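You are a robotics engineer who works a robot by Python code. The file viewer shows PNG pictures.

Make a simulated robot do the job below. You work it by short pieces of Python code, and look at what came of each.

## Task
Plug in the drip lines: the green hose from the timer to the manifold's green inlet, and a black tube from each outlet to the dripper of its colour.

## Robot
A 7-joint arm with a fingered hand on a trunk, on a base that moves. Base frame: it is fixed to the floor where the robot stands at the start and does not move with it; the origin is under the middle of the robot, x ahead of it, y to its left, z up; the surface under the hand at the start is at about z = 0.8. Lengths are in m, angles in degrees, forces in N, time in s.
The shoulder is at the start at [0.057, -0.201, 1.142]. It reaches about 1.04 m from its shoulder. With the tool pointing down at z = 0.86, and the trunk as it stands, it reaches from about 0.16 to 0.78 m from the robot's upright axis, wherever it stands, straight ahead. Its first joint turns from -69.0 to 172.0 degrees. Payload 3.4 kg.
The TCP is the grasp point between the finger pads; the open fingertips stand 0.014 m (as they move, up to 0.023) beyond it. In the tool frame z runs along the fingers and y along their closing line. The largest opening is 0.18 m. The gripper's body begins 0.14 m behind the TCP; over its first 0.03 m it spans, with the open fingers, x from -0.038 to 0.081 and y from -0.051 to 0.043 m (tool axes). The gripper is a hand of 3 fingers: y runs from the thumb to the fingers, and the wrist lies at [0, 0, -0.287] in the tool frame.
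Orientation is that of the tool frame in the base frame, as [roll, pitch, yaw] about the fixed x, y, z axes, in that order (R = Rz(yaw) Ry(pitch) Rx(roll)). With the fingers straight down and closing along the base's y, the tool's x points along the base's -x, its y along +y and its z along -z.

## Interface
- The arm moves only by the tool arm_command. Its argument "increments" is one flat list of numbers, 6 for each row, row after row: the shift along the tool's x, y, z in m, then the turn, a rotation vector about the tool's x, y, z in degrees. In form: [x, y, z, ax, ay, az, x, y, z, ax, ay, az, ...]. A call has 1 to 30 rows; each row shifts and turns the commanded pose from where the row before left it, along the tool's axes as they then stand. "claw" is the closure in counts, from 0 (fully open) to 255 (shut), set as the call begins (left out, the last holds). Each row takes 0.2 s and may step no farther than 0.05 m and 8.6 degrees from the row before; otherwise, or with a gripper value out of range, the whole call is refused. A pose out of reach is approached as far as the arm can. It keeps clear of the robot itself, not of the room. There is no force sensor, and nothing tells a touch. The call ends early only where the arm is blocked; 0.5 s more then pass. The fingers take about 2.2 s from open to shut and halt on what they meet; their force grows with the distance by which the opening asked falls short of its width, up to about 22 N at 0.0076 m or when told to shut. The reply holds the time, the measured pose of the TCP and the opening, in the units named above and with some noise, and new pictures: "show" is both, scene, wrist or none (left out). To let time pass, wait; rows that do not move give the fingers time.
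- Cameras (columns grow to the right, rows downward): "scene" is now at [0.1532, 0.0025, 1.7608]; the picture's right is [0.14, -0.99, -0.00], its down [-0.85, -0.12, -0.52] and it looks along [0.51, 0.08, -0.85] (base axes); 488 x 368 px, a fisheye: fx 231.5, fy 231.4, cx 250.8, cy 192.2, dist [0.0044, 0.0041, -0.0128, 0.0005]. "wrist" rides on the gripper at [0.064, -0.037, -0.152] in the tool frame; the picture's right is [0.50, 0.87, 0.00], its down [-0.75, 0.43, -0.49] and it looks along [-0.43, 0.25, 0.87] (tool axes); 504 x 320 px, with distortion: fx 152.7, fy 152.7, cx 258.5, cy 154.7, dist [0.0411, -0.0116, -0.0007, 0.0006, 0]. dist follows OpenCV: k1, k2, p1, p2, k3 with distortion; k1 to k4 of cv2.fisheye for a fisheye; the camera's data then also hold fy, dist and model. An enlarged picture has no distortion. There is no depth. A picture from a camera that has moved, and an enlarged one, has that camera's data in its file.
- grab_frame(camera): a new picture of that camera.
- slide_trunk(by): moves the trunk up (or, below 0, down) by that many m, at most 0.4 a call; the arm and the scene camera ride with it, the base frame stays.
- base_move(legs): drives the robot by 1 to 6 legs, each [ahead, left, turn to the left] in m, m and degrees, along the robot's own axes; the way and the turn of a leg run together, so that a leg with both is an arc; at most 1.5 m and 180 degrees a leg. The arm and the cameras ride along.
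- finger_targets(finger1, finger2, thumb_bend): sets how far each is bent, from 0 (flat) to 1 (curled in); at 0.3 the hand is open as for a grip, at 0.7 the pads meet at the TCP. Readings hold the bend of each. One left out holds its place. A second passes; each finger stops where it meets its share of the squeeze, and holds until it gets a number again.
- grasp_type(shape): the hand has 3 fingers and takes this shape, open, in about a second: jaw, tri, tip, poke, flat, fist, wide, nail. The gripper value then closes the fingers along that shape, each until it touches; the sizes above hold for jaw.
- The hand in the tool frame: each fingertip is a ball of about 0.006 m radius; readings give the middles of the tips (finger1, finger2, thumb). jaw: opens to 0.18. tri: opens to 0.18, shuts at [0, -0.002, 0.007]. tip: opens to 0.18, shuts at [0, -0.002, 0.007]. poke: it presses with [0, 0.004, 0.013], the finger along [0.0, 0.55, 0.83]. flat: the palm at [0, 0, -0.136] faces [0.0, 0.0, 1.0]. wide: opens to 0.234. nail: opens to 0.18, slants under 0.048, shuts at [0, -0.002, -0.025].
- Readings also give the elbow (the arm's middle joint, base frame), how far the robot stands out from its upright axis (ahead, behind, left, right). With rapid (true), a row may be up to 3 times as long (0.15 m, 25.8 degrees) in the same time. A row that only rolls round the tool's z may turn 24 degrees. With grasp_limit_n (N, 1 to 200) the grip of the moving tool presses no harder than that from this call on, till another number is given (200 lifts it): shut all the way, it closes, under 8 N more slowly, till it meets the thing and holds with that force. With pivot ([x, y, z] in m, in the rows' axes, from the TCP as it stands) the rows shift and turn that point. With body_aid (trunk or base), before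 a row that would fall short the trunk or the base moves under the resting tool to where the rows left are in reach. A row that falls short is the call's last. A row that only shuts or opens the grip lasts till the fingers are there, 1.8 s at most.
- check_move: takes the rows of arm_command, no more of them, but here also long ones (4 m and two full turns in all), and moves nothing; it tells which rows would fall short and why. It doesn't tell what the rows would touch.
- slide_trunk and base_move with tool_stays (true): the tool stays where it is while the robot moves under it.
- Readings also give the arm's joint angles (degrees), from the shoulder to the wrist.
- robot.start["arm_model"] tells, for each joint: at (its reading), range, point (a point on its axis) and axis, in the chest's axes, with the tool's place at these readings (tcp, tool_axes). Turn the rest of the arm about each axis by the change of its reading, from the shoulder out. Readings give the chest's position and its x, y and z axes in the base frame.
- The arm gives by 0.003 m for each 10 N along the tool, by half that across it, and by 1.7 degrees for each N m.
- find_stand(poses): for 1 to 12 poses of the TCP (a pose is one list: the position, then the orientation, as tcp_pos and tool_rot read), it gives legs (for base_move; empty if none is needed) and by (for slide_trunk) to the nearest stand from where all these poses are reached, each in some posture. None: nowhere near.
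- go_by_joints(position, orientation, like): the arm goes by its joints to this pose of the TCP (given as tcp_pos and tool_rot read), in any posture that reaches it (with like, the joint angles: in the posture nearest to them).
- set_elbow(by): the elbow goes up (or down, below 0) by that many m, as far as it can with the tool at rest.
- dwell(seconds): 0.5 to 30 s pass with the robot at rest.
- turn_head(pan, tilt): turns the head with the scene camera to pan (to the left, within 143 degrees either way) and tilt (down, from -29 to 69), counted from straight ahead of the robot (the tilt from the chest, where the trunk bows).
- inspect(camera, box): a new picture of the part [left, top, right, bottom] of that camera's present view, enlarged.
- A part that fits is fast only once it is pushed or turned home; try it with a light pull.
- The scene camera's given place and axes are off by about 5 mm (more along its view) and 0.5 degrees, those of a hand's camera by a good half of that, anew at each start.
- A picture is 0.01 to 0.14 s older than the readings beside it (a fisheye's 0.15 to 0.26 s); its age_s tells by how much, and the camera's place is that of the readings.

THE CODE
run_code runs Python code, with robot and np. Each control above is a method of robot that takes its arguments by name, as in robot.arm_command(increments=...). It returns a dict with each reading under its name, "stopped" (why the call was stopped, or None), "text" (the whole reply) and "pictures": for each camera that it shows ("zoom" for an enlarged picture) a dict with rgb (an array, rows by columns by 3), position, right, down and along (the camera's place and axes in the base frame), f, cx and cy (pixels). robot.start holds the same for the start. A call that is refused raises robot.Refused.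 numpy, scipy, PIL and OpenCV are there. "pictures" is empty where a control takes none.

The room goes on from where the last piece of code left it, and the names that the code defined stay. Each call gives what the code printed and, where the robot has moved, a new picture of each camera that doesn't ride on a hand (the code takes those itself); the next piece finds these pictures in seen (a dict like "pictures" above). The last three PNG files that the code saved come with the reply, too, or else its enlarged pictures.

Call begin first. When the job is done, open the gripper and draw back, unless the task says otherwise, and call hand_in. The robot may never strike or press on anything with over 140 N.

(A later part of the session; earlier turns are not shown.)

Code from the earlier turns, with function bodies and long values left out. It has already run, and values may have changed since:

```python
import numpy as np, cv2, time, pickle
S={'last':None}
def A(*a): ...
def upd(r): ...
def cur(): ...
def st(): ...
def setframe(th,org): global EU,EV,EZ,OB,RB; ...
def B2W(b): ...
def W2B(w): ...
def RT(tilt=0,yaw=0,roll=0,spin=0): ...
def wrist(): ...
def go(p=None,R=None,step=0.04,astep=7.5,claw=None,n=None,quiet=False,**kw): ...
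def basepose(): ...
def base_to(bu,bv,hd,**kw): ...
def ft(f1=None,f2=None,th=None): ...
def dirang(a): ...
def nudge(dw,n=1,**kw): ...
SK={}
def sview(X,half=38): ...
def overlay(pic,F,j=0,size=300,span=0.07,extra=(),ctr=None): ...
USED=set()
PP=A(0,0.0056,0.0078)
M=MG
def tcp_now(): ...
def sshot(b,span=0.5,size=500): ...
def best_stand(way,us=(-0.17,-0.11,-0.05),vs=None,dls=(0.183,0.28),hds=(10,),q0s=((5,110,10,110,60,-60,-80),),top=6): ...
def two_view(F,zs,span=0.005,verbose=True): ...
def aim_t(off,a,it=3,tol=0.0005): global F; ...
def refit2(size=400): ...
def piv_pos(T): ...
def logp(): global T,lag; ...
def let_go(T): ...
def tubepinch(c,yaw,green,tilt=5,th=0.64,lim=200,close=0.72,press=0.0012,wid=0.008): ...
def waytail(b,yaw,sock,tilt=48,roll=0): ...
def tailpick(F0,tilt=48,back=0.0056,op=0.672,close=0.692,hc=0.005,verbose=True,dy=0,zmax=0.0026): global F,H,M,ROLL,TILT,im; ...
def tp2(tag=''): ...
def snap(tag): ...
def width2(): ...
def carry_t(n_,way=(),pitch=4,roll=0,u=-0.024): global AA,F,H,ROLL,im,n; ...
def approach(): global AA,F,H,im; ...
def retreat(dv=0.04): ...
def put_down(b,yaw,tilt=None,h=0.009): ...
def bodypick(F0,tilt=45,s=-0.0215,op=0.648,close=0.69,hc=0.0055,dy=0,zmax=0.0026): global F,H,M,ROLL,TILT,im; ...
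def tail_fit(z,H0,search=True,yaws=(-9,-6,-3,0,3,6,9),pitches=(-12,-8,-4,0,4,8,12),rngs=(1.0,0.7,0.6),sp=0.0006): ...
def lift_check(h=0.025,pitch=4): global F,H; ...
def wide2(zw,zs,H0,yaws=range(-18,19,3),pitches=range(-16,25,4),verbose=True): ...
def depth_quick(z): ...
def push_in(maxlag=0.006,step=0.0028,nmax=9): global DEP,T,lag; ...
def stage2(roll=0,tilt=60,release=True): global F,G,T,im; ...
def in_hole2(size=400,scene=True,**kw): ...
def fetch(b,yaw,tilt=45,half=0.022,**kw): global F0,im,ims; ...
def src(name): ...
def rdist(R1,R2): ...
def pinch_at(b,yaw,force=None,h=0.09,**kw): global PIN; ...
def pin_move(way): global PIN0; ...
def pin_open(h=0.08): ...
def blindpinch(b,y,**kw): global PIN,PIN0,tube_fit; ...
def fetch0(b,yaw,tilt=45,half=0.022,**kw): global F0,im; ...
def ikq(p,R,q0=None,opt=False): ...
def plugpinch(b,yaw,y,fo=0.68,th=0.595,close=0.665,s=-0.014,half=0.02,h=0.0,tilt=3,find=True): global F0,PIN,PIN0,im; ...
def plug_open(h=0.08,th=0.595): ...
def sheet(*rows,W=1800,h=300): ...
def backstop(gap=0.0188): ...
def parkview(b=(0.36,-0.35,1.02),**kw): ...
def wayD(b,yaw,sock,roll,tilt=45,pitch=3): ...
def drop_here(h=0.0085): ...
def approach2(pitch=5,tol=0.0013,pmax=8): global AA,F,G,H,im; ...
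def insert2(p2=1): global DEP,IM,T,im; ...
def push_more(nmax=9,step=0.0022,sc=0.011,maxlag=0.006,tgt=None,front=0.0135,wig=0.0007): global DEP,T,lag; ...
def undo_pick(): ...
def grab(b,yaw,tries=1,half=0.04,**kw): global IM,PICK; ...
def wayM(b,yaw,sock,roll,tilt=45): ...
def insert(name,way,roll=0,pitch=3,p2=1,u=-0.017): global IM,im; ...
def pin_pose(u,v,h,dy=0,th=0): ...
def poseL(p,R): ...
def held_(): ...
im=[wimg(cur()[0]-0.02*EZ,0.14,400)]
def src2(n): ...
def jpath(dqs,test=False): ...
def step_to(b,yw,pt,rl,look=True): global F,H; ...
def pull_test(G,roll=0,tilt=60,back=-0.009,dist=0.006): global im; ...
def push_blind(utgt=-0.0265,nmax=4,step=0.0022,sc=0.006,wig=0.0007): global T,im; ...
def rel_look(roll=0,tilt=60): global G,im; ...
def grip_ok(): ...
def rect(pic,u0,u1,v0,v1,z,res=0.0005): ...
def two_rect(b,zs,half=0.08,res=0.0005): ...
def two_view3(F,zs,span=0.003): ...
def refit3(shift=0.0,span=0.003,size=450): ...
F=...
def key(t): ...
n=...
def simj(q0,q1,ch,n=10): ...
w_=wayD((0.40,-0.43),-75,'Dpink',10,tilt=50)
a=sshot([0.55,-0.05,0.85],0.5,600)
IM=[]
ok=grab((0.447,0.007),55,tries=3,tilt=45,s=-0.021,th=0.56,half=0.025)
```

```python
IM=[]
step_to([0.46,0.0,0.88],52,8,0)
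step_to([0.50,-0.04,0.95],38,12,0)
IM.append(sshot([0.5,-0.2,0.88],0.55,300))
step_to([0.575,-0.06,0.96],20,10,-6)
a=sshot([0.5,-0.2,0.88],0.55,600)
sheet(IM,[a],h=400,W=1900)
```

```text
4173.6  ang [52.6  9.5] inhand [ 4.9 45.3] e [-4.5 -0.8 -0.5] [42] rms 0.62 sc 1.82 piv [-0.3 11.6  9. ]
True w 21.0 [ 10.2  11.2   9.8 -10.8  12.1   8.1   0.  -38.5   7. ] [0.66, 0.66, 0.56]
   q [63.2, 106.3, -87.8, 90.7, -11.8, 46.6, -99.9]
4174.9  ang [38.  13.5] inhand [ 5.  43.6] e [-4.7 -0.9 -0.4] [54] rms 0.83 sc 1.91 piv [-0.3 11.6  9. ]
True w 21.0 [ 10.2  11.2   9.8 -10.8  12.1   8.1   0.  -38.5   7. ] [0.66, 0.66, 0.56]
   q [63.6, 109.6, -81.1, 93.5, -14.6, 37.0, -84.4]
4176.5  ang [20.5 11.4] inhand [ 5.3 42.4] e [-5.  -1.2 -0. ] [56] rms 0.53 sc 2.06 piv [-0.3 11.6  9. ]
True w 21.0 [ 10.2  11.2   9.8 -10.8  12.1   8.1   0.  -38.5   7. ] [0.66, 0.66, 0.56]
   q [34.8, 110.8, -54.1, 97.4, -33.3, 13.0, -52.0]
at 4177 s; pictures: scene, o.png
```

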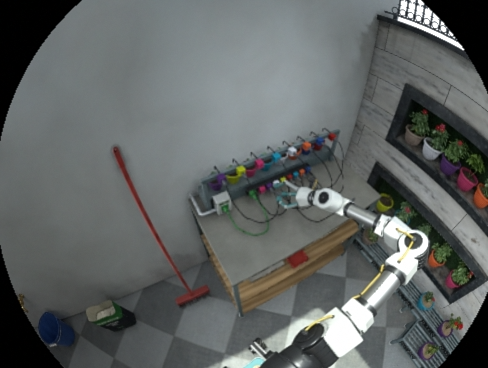

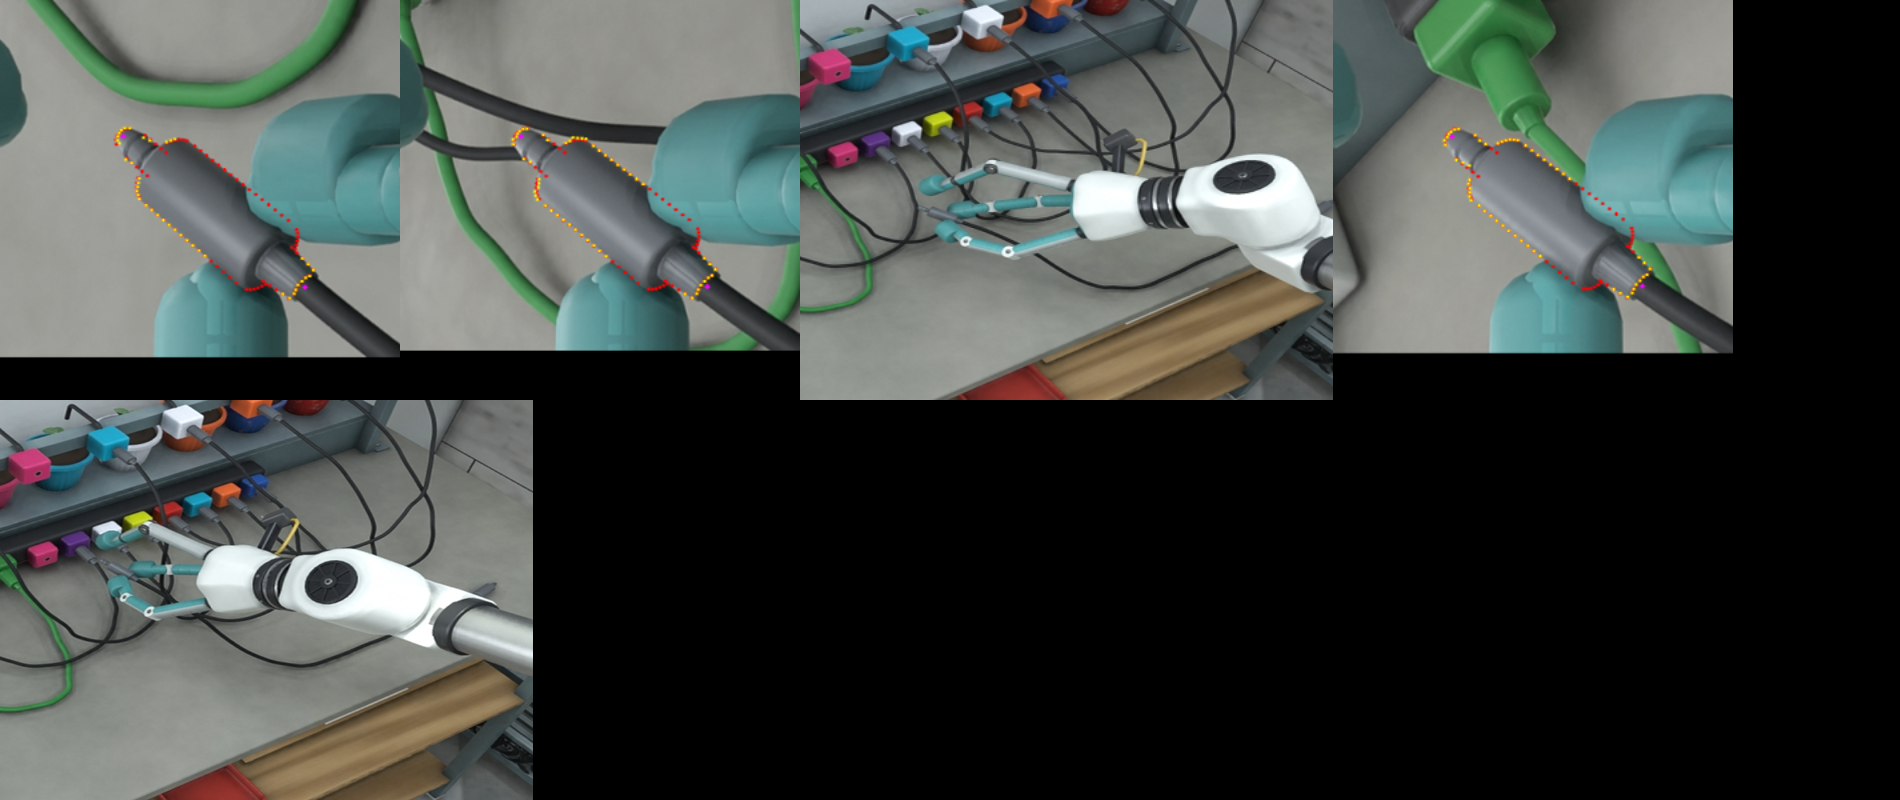

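```python
IM=[]
step_to([0.61,-0.064,0.935],10,7,-8)
r=upd(robot.set_elbow(by=-0.08)); print(S['last']['joint angles'],W2B(np.array(S['last']['elbow']))); tp2()
step_to([0.635,-0.066,0.885],5,6,-10)
a=sshot([0.58,-0.12,0.88],0.4,600); w=wrist()
sheet(IM,[a,w['rgb']],h=450,W=1900)
```

```text
4178.6  ang [10.6  9.1] inhand [ 5.5 40.7] e [-5.3 -1.4  0.3] [60] rms 0.63 sc 2.06 piv [-0.3 11.6  9. ]
True w 21.0 [ 10.2  11.2   9.8 -10.8  12.1   8.1   0.  -38.5   7. ] [0.66, 0.66, 0.56]
   q [-0.7, 121.0, -30.6, 95.1, -45.5, 2.7, -19.6]
[13.8, 107.1, -24.0, 91.8, -87.1, 22.9, 8.3] [ 0.0285 -0.1124  1.2445]
 [ 10.2  11.2   9.8 -10.8  12.1   8.1   0.  -38.5   7. ] [0.66, 0.66, 0.56]
4181.5  ang [5.  5.4] inhand [ 5.7 40.9] e [-5.2 -1.1 -0.1] [60] rms 0.63 sc 2.09 piv [-0.3 11.6  9. ]
True w 21.0 [ 10.2  11.2   9.8 -10.8  12.1   8.1   0.  -38.5   7. ] [0.66, 0.66, 0.56]
   q [-15.1, 105.2, 4.7, 88.6, -106.6, 30.1, 29.2]
at 4182 s; pictures: scene, o.png
```

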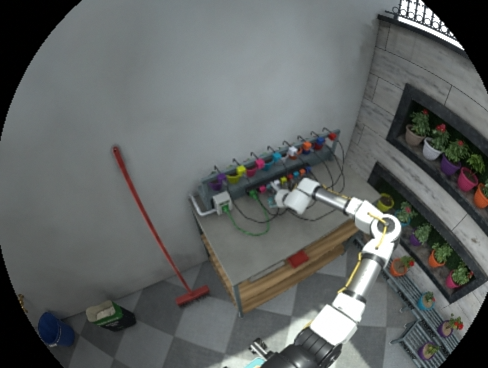

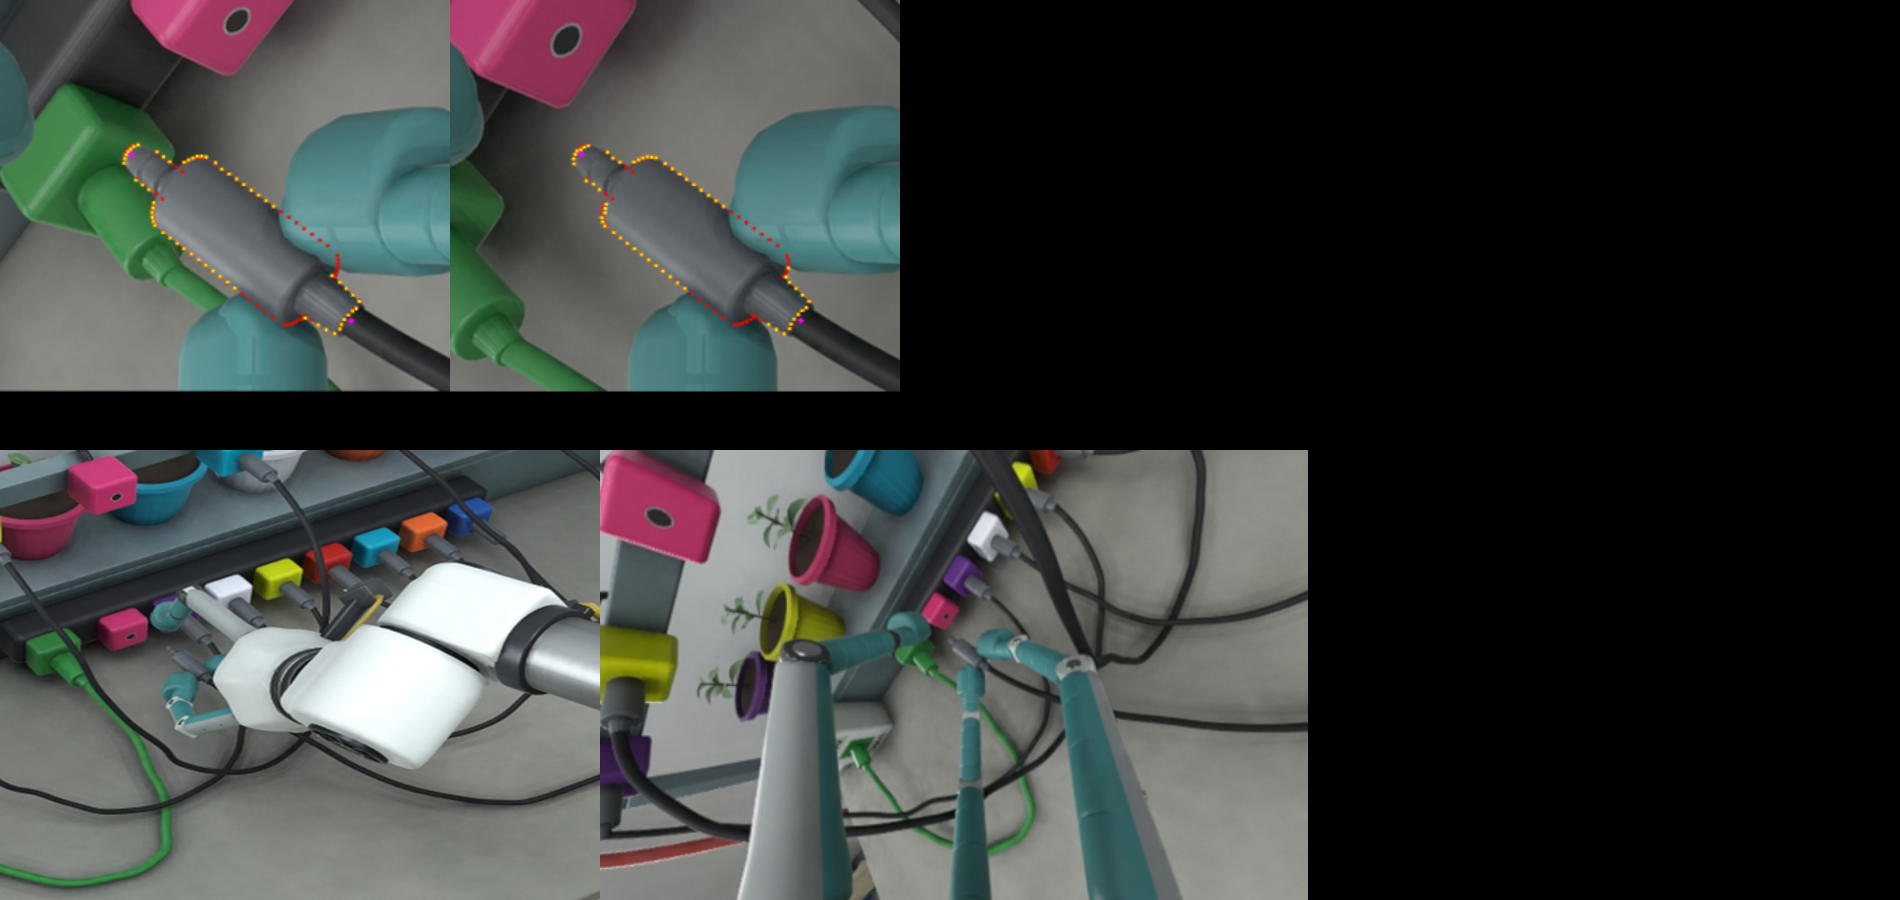

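```python
IM=[]
ok=carry_t('Mpink',way=(),pitch=4,roll=-10,u=-0.017); IM=list(im); tp2(); print(ok); st()
a=sshot([0.62,-0.1,0.88],0.3,400)
sheet(IM+[a],h=400,W=1900)
```

```text
True width 21.0 [-37.7, 115.7, 15.8, 80.4, -108.0, 25.8, 43.7]
4182.8 holes 1 True tip [-16.7   2.   -2.4] ang [0.1 3.8] inhand [ 5.6 41. ] e [-4.9 -1.1 -0.6] [56] rms 0.43 sc 2.16 piv [-0.3 11.6  9. ]
two views: t [2.5 0. ] sc 0.98 [59, 29] rms 0.66 tip [-15.9   2.1  -3.3] [-0.2  5. ] e [-4.2 -0.8 -2.4] sd [0.1  0.04 0.13 0.15 0.38]
 [ 10.2  11.2   9.8 -10.8  12.1   8.1   0.  -38.5   7. ] [0.66, 0.66, 0.56]
True
t 4182.8 p [0.6541, 0.037, 0.8551] rot [-134.2, -10.0, -87.6] w 0.0352 q [-37.7, 115.7, 15.8, 80.4, -108.0, 25.8, 43.7] base [-0.2135, 0.4069, 19.1] trunk [-0.25, 0.293]
at 4183 s; pictures: scene, o.png
```

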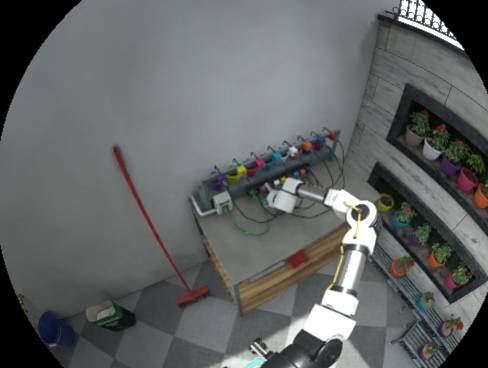

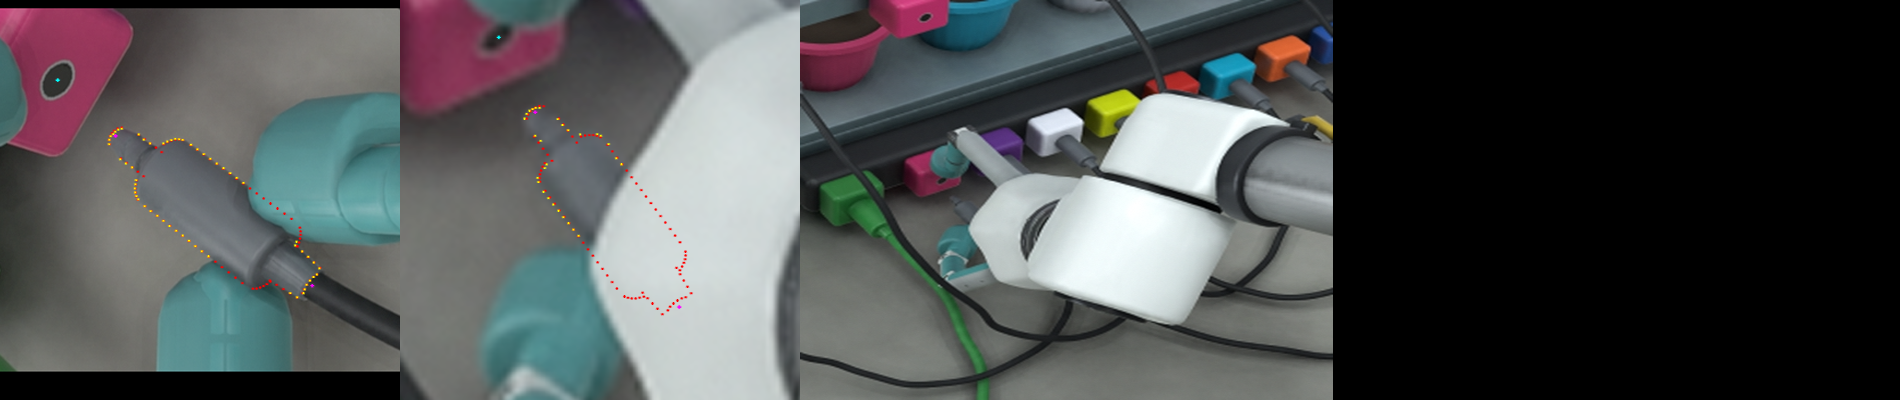

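```python
ok=approach2(pitch=2); tp2(); print(ok,F['tip'],dirang(F['a'])); st()
sheet(im[-2:],h=450,W=1900)
```

```text
aim [-5.1 -0.8  0.8] [-0.2  2.1] 1 True
two views: t [1. 2.] sc 0.80 [61, 0] rms 0.68 tip [-6.1 -0.9  2. ] [0.3 0.9] e [-5.2 -1.2 -0.4] sd [0.24 0.08 0.41 0.17 0.48]
scene poor
two views: t [2.  1.5] sc 0.80 [52, 9] rms 0.68 tip [-1.7  0.5 -1.2] [0.2 1. ] e [-4.1 -0.9 -1.5] sd [0.18 0.05 0.25 0.2  0.54]
 [ 10.2  11.2   9.8 -10.8  12.1   8.1   0.  -38.5   7. ] [0.66, 0.66, 0.56]
True [-0.0017  0.0005 -0.0012] (np.float64(0.18108337782904252), np.float64(0.9966989431209995))
t 4185.5 p [0.669, 0.0368, 0.8576] rot [-137.2, -10.0, -87.1] w 0.0352 q [-41.3, 118.0, 17.6, 74.5, -94.4, 26.0, 31.4] base [-0.2136, 0.4069, 19.1] trunk [-0.25, 0.293]
at 4185 s; pictures: scene, o.png
```

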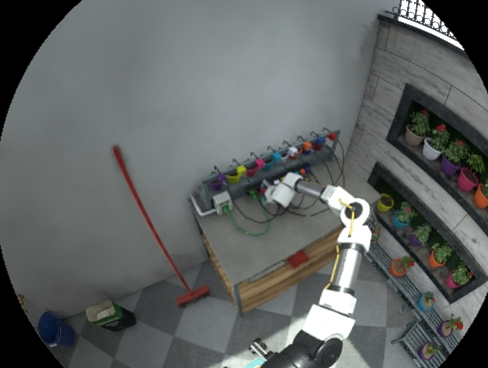

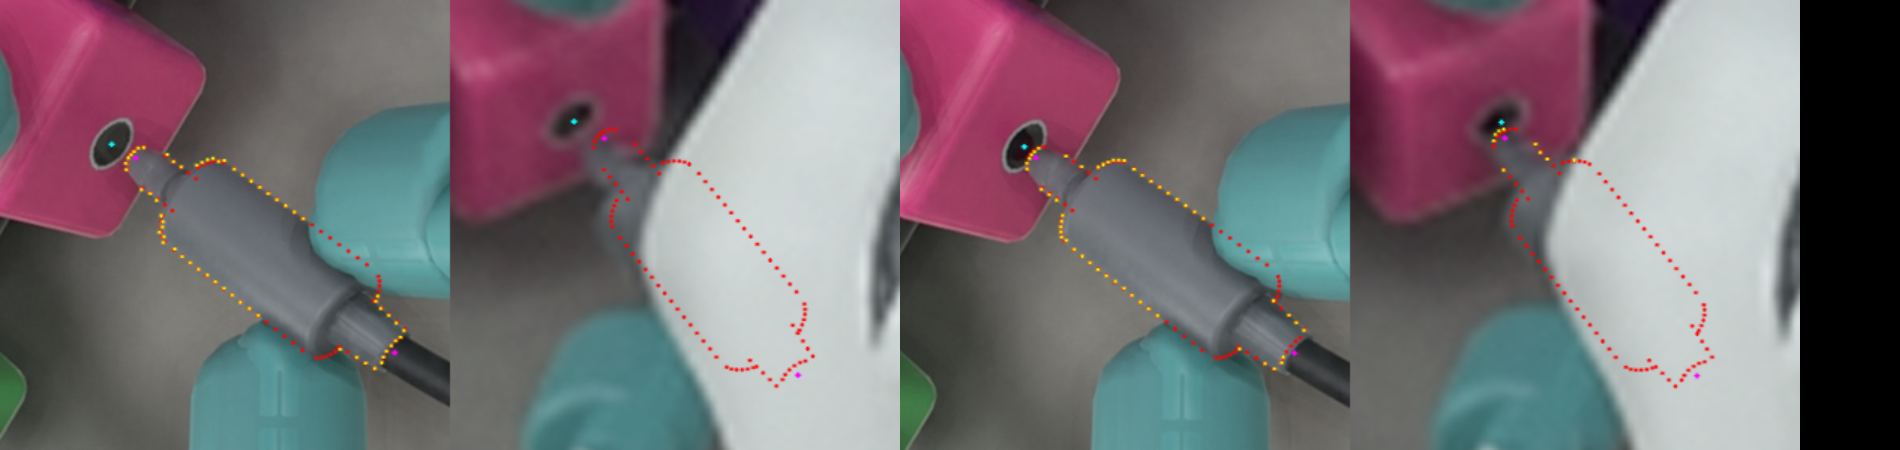

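```python
nudge(RB@A(-0.0003,-0.0005,0.0015)); G=refit2(450); print(G['tip']*1000,G['n'],G['e']*1000)
sheet([G['img']],h=500,W=1900)
```

```text
two views: t [1. 3.] sc 0.80 [53, 0] rms 0.67 tip [-4.2 -1.4  2.6] [0.3 0.3] e [-5.1 -1.3  0.2] sd [0.27 0.08 0.4  0.19 0.64]
[-4.2032 -1.4369  2.5755] [53, 0] [-5.0789 -1.2689  0.2043]
at 4186 s; pictures: scene, o.png
```

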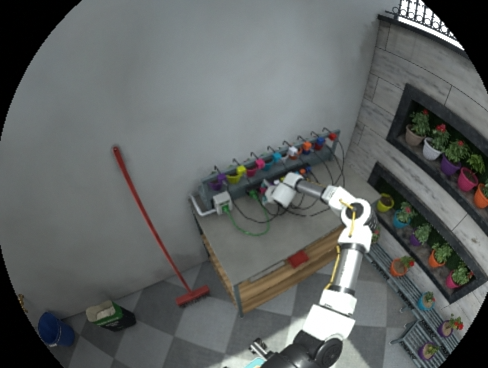

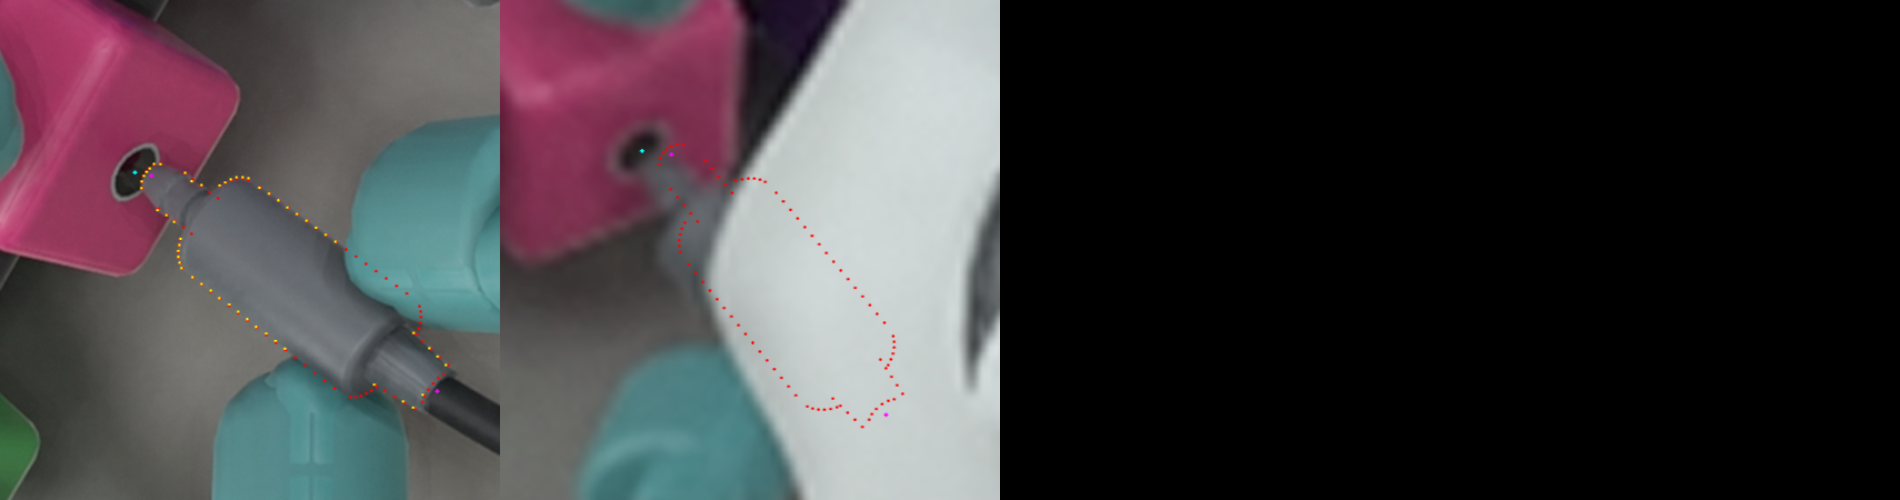

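```python
res=[]
for sh in (0.002,0.004):
    G=refit3(sh,0.0015); print(sh,G['tip']*1000,G['n'],G['e']*1000,dirang(G['a'])); res.append(G)
sheet([g['img'] for g in res],h=450,W=1900)
```

```text
edge views: t [1.3 1.5] sc 0.82 tip [-2.3 -0.8 -0.7] [0.1 1. ] e [-3.2 -0.6 -3.5]
0.002 [-2.3137 -0.8498 -0.6667] [58] [-3.245  -0.5705 -3.534 ] (np.float64(0.06798104771462744), np.float64(1.0277706654877172))
edge views: t [-1.1  2.5] sc 0.88 tip [-2.1 -0.6 -2. ] [ 0.7 -2.3] e [-2.8 -0.7 -2.7]
0.004 [-2.0919 -0.5757 -1.9823] [54] [-2.83   -0.7103 -2.7034] (np.float64(0.7170251226829261), np.float64(-2.3305023455328064))
at 4186 s; pictures: o.png
```

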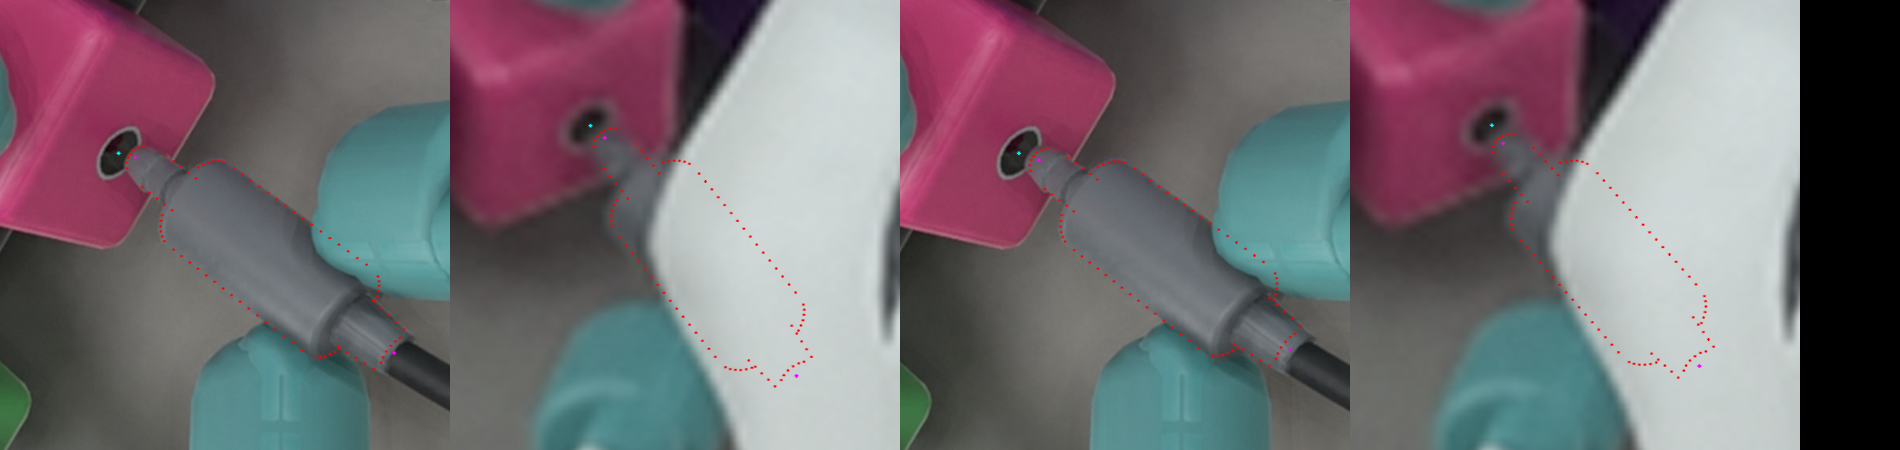

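```python
F=res[0]; H=F['H']; F['tip']=A(-0.002,-0.0006,-0.001); F['e']=A(-0.0038,-0.0008,-0.0025)
d=A(0.002-F['tip'][0],-F['tip'][1],-F['tip'][2]); nudge(RB@(d*A(0.3,1,1))); nudge(RB@(d*A(0.7,0,0))); S['lag']=0
T=tcp_now(); IM=[overlay(T['pic'],dict(c=SK[n].copy(),a=EU,M=M),None,size=400,span=0.06,ctr=SK[n]-0.018*EU)]; print(piv_pos(T)*1000, depth_quick(T['pic'])); tp2()
IM.append(sshot(W2B(SK[n])-A(0.012,0,0),0.06,400))
sheet(IM,h=450,W=1900)
```

```text
[-34.3994   1.031    2.7655] (np.float64(1.451436363801074), np.float64(2.0), 0, -2)
 [ 10.2  11.2   9.8 -10.8  12.1   8.1   0.  -38.5   7. ] [0.66, 0.66, 0.56]
at 4187 s; pictures: scene, o.png
```

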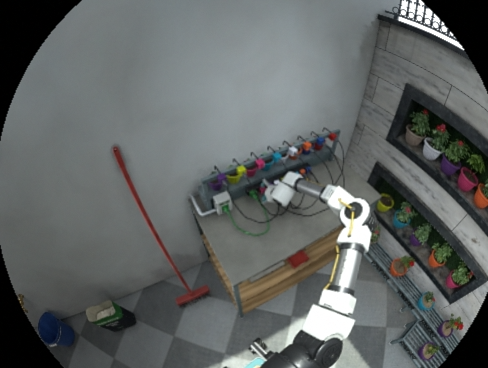

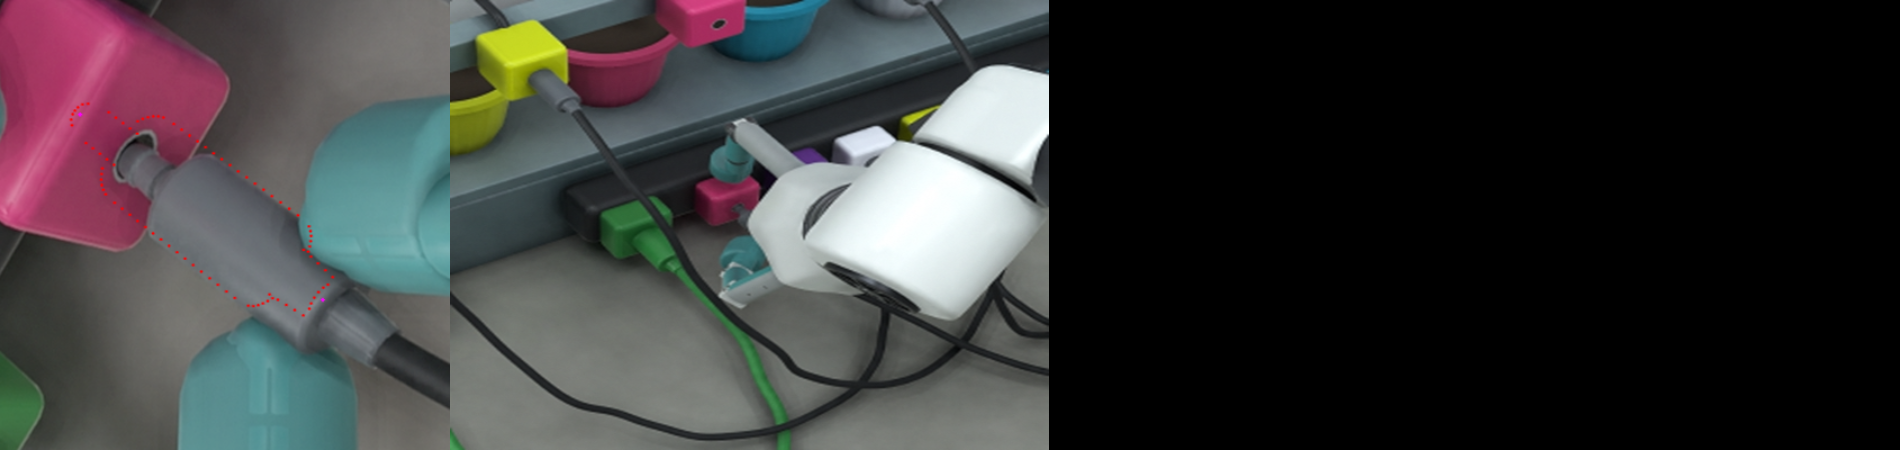

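```python
im=[]; push_more(nmax=7,sc=0.007); print(DEP,S['lag']); st()
sheet(im,h=450,W=1900)
```

```text
cmd 2.2 lag 0.7 piv [-33.7   0.6   0.6] [ 11.  13.  10. -11.  13.   8.] depth [1.5 3.  0.  4. ]
  cmd 4.4 lag 2.4 piv [-33.2   0.2   1.3] [ 11.  13.  10. -11.  13.   8.] depth [1.5 3.5 0.  4. ]
  cmd 6.6 lag 1.8 piv [-31.   -0.8   2.6] [ 12.  13.  10. -10.  14.   8.] depth [1.7 5.  0.  4. ]
  cmd 8.8 lag 1.5 piv [-29.2   1.    0.5] [ 11.  14.  10. -10.  14.   8.] depth [ 1.5  4.5  0.  -2. ]
  cmd 11.0 lag 2.9 piv [-28.9   0.6   3.4] [ 11.  15.  10. -10.  14.   8.] depth [1.6 6.  0.  1. ]
  cmd 13.2 lag 2.9 piv [-27.5   1.2   0.1] [ 11.  16.   9. -10.  16.   9.] depth [1.6 6.5 0.  1. ]
  cmd 15.4 lag 3.7 piv [-26.7   0.3   0.9] [ 11.  16.   9. -10.  17.   8.] depth [1.6 7.5 0.  4. ]
7.5 0.0036900501988605845
t 4194.4 p [0.6842, 0.0395, 0.8624] rot [-137.5, -9.8, -87.1] w 0.0399 q [-44.6, 119.6, 19.8, 70.7, -89.2, 26.1, 27.1] base [-0.2136, 0.4069, 19.1] trunk [-0.25, 0.293]
at 4194 s; pictures: scene, o.png
```

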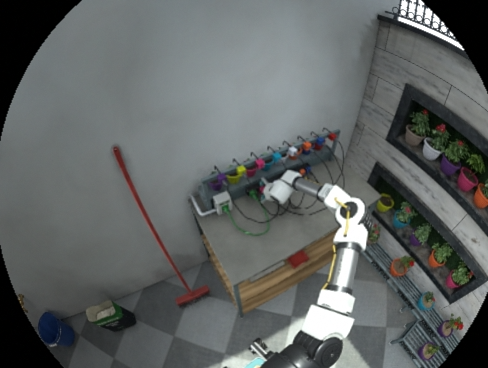

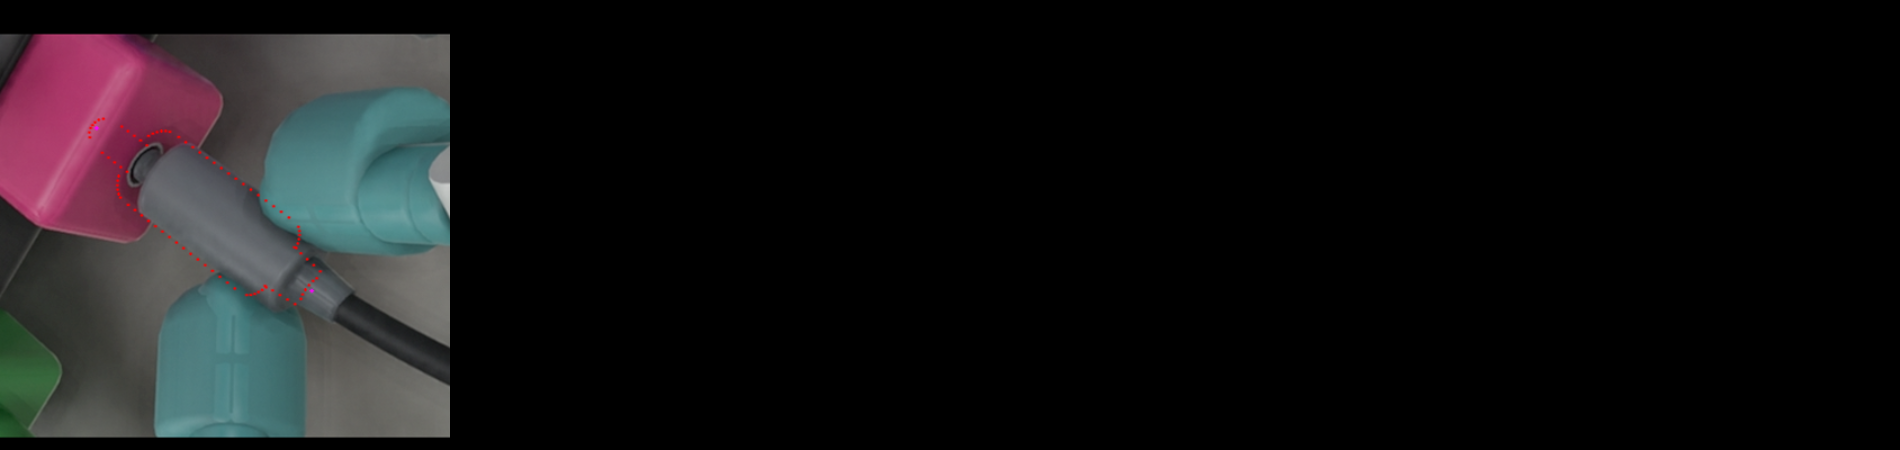

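```python
nudge(-max(S['lag'],0.001)*EU,2); ft(0.645,0.645,0.58); nudge(-0.016*EU+0.007*EZ,2)
r=upd(robot.set_elbow(by=-0.1)); print(S['last']['joint angles'],W2B(np.array(S['last']['elbow'])))
R=RT(60,0,-10,-90); X=SK[n]+RB@A(-0.052,0,0.008); r=go(X-R@PP,R,step=0.01); st()
G=in_hole2(size=400); print(G['gap'],G['sc'])
w=wrist(); sheet([G['img'],w['rgb']],h=450,W=1900)
```

```text
[-50.7, 105.7, 47.5, 77.6, -106.8, 42.0, 25.9] [ 0.1333 -0.0848  1.1715]
t 4200.3 p [0.6477, 0.0316, 0.8594] rot [-120.3, -10.1, -80.8] w 0.0339 q [-53.3, 94.2, 46.2, 87.5, -130.4, 21.2, 37.5] base [-0.2136, 0.4069, 19.1] trunk [-0.241, 0.302]
in hole [ 2.  7.  0. -2.] [48, 31] rms 0.90 gap 5.5 tip [6.2 1.1 0.2] [ 2.1 -2.1]
0.005548219772290316 1.9580831876121871
at 4200 s; pictures: scene, o.png
```

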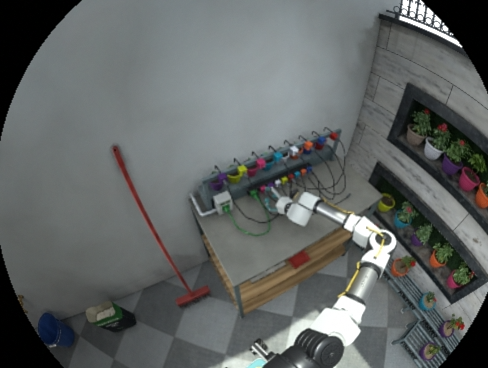

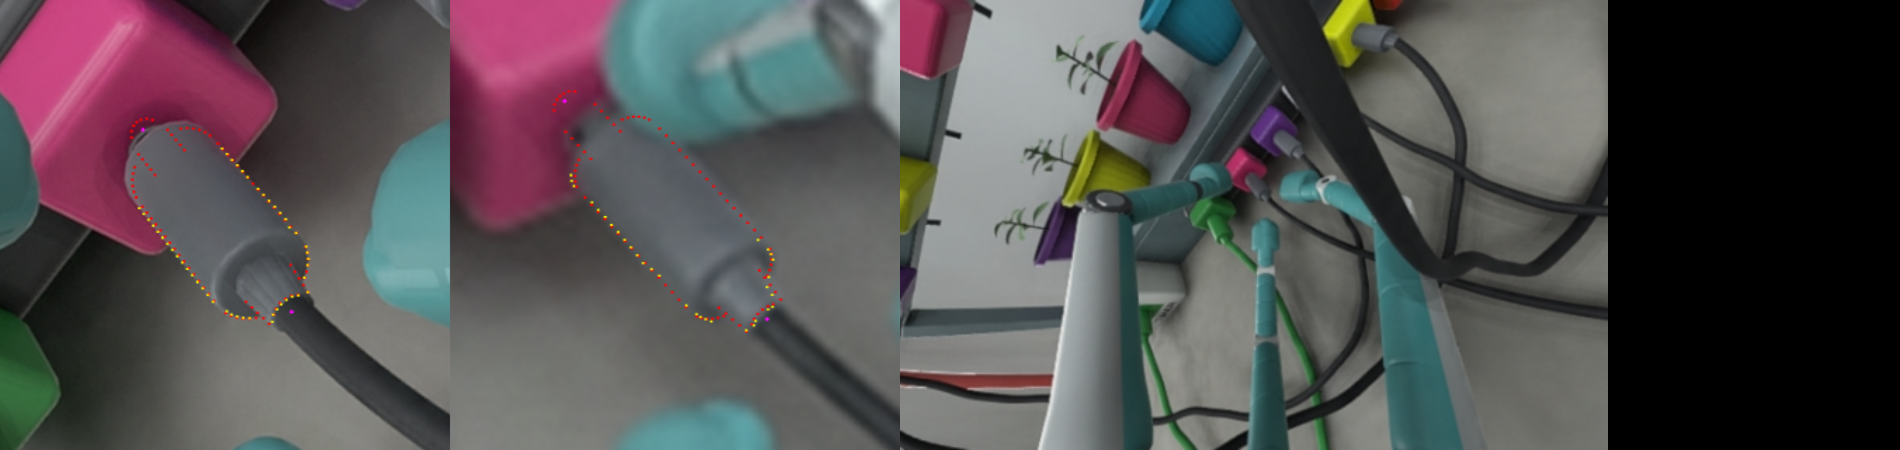

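```python
G=stage2(roll=-18,release=False); print(G['gap'],G['sc']); st()
w=wrist(); sheet(im+[w['rgb']],h=400,W=1900)
```

```text
in hole [ 2.5 10.   2.   4. ] [53, 22] rms 0.96 gap 2.4 tip [9.3 0.2 0.5] [1.8 2.2]
pinch err [-0.   0.5  0.1] 1
 [ 14.    1.3   7.5  -9.3   8.9   9.   -0.2 -36.    7.6] [0.67, 0.67, 0.57]
  cmd 1.0 lag 1.5 piv [-36.7   2.5   1.4] [ 5.  9.  8. -8. -3.  4.] depth [ 1.7 10.5  0.  -2. ]
in hole [ 2.6  7.5 -2.   4. ] [62, 31] rms 0.84 gap 4.8 tip [ 7.  -0.2  0.9] [-1.9  3.2]
0.004765996768933665 2.591095986346155
t 4210.1 p [0.653, 0.0359, 0.8554] rot [-120.3, -18.1, -81.0] w 0.0325 q [-52.3, 99.9, 40.2, 90.2, -149.4, 26.7, 55.0] base [-0.2136, 0.4068, 19.1] trunk [-0.254, 0.288]
at 4210 s; pictures: scene, o.png
```

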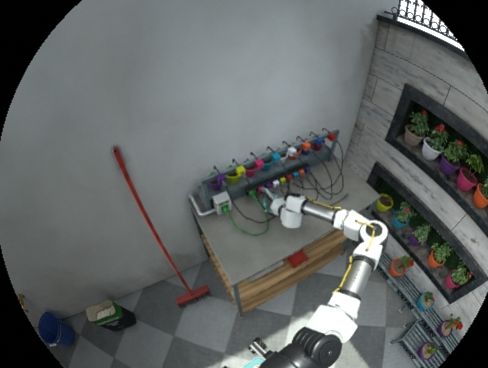

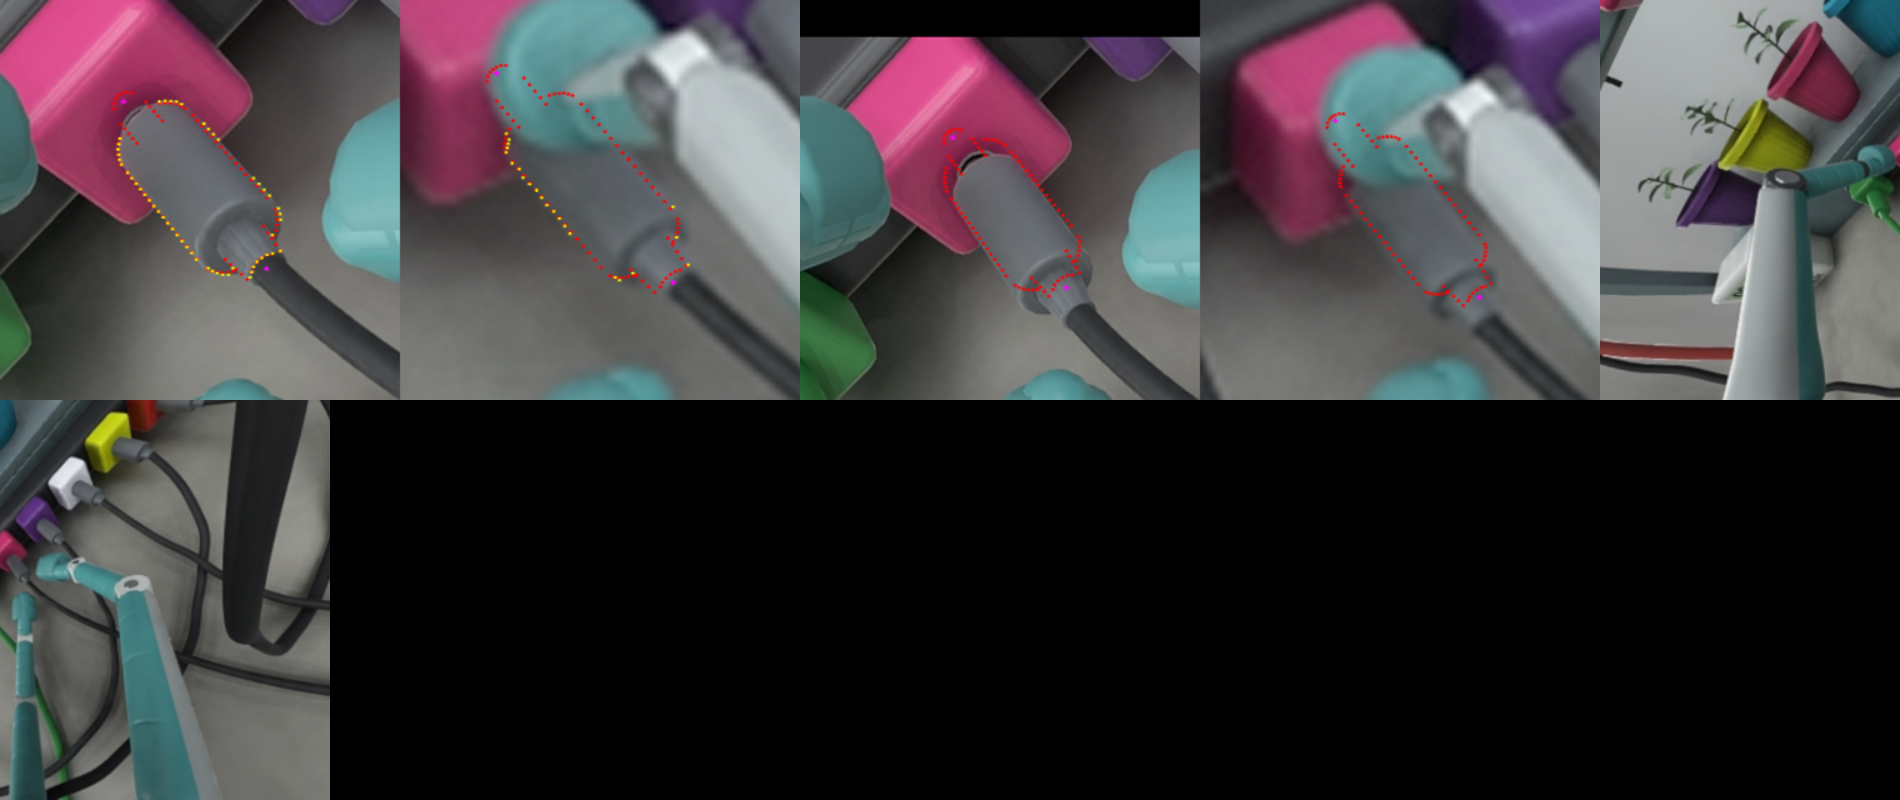

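```python
G=stage2(roll=-16,release=False); print(G['gap'],G['sc']); st()
sheet(im,h=400,W=1900)
```

```text
in hole [ 2.6  6.  -2.   1. ] [61, 37] rms 0.95 gap 5.0 tip [6.8 0.  0.9] [-1.7  3.4]
pinch err [-0.4  0.2 -0.2] 1
 [  7.8   3.2   7.2  -7.3   4.5   7.6  -0.2 -36.    7.6] [0.69, 0.69, 0.57]
  cmd 2.8 lag 1.0 piv [-37.1   1.4  -1.9] [ 7.  5.  7. -9.  6.  8.] depth [1.5 8.  0.  4. ]
  cmd 3.8 lag 2.6 piv [-38.3   0.6  -0.5] [  8.   6.   6. -10.   6.   8.] depth [ 1.4  6.5  0.  -2. ]
  cmd 6.6 lag 4.7 piv [-37.5  -3.1  -0.8] [ 8.  7.  8. -9.  7.  8.] depth [0.9 8.  4.  4. ]
  cmd 7.6 lag 5.8 piv [-36.9  -1.2   3.3] [10.  4.  8. -7.  4.  6.] depth [ 1.5 10.5  0.   1. ]
  cmd 8.6 lag 4.5 piv [-34.   -0.8   2.2] [10.  4.  7. -7.  2.  7.] depth [ 1.5 12.5  4.  -2. ]
  cmd 11.4 lag 3.7 piv [-31.    2.3  -0.1] [ 9.  5.  8. -9.  5.  7.] depth [ 1.  12.5 -4.  -2. ]
  cmd 14.2 lag 5.3 piv [-30.6   0.4  -2.5] [  9.   6.   7. -10.   6.   8.] depth [ 1.5 12.5  4.   1. ]
in hole [ 2.3 12.5 -2.   1. ] [41, 32] rms 0.81 gap -0.8 tip [12.6  0.3 -0.1] [-0.6 -0. ]
-0.0008422825745023495 2.260938003683917
t 4222.7 p [0.6586, 0.0372, 0.8564] rot [-119.9, -15.7, -81.1] w 0.0325 q [-52.2, 100.8, 39.6, 88.1, -147.1, 24.2, 55.6] base [-0.2137, 0.4068, 19.1] trunk [-0.254, 0.288]
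at 4223 s; pictures: scene, o.png
```

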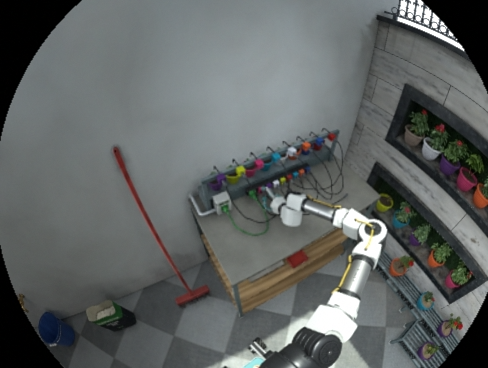

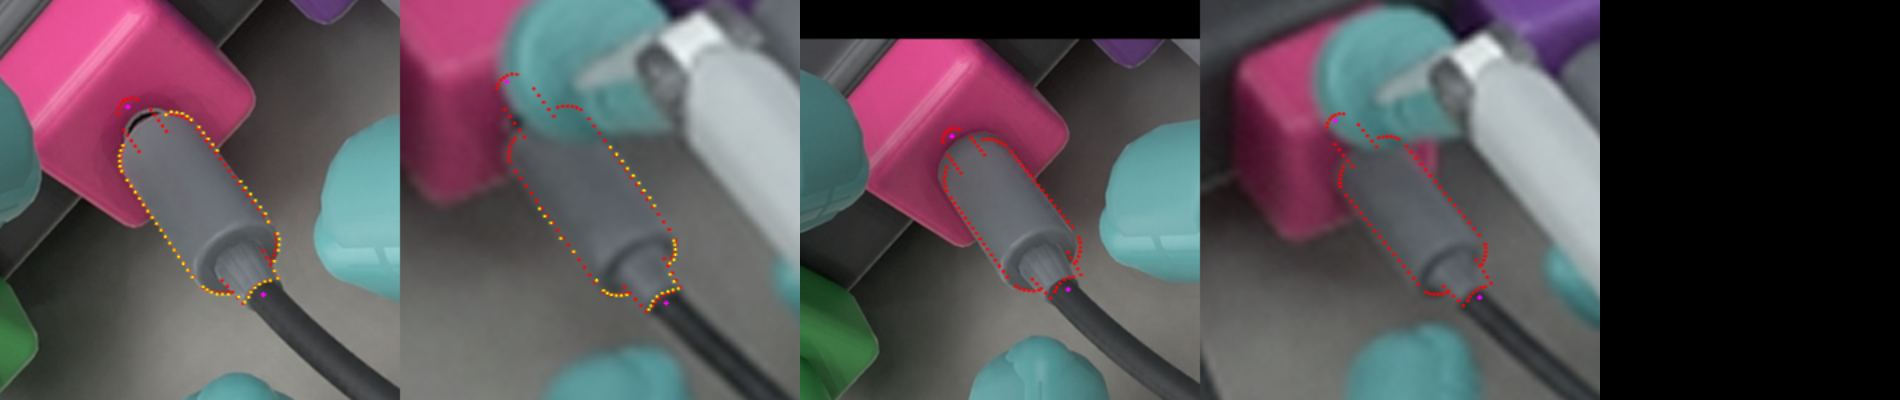

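```python
USED.add('Mpink')
nudge(-0.03*EU+0.04*EZ,3); r=go(B2W([0.55,-0.06,0.99]),RT(45,5,-5,-90),step=0.03); st()
r=go(B2W([0.42,-0.25,1.02]),RT(45,-35,0,-90),step=0.03); st()
w=wrist(); z=sview(B2W([0.5,-0.25,0.80]),half=50)
a=rect(z,0.30,0.74,-0.6,0.1,0.806,res=0.0007); b=rect(w,0.30,0.74,-0.6,0.0,0.806,res=0.0007); sheet([np.asarray(a),np.asarray(b)],h=620,W=1900)
```

```text
t 4225.3 p [0.5524, 0.0232, 0.991] rot [-135.0, -5.1, -75.9] w 0.0325 q [-29.0, 80.8, 52.8, 94.2, -102.3, 61.9, 0.1] base [-0.2137, 0.4069, 19.1] trunk [-0.254, 0.288]
t 4227.4 p [0.4533, -0.1798, 1.0185] rot [-135.2, 0.1, -116.5] w 0.0325 q [-27.9, 66.7, 72.8, 99.2, -127.2, 85.8, 22.9] base [-0.2137, 0.4068, 19.1] trunk [-0.254, 0.288]
at 4227 s; pictures: scene, o.png
```

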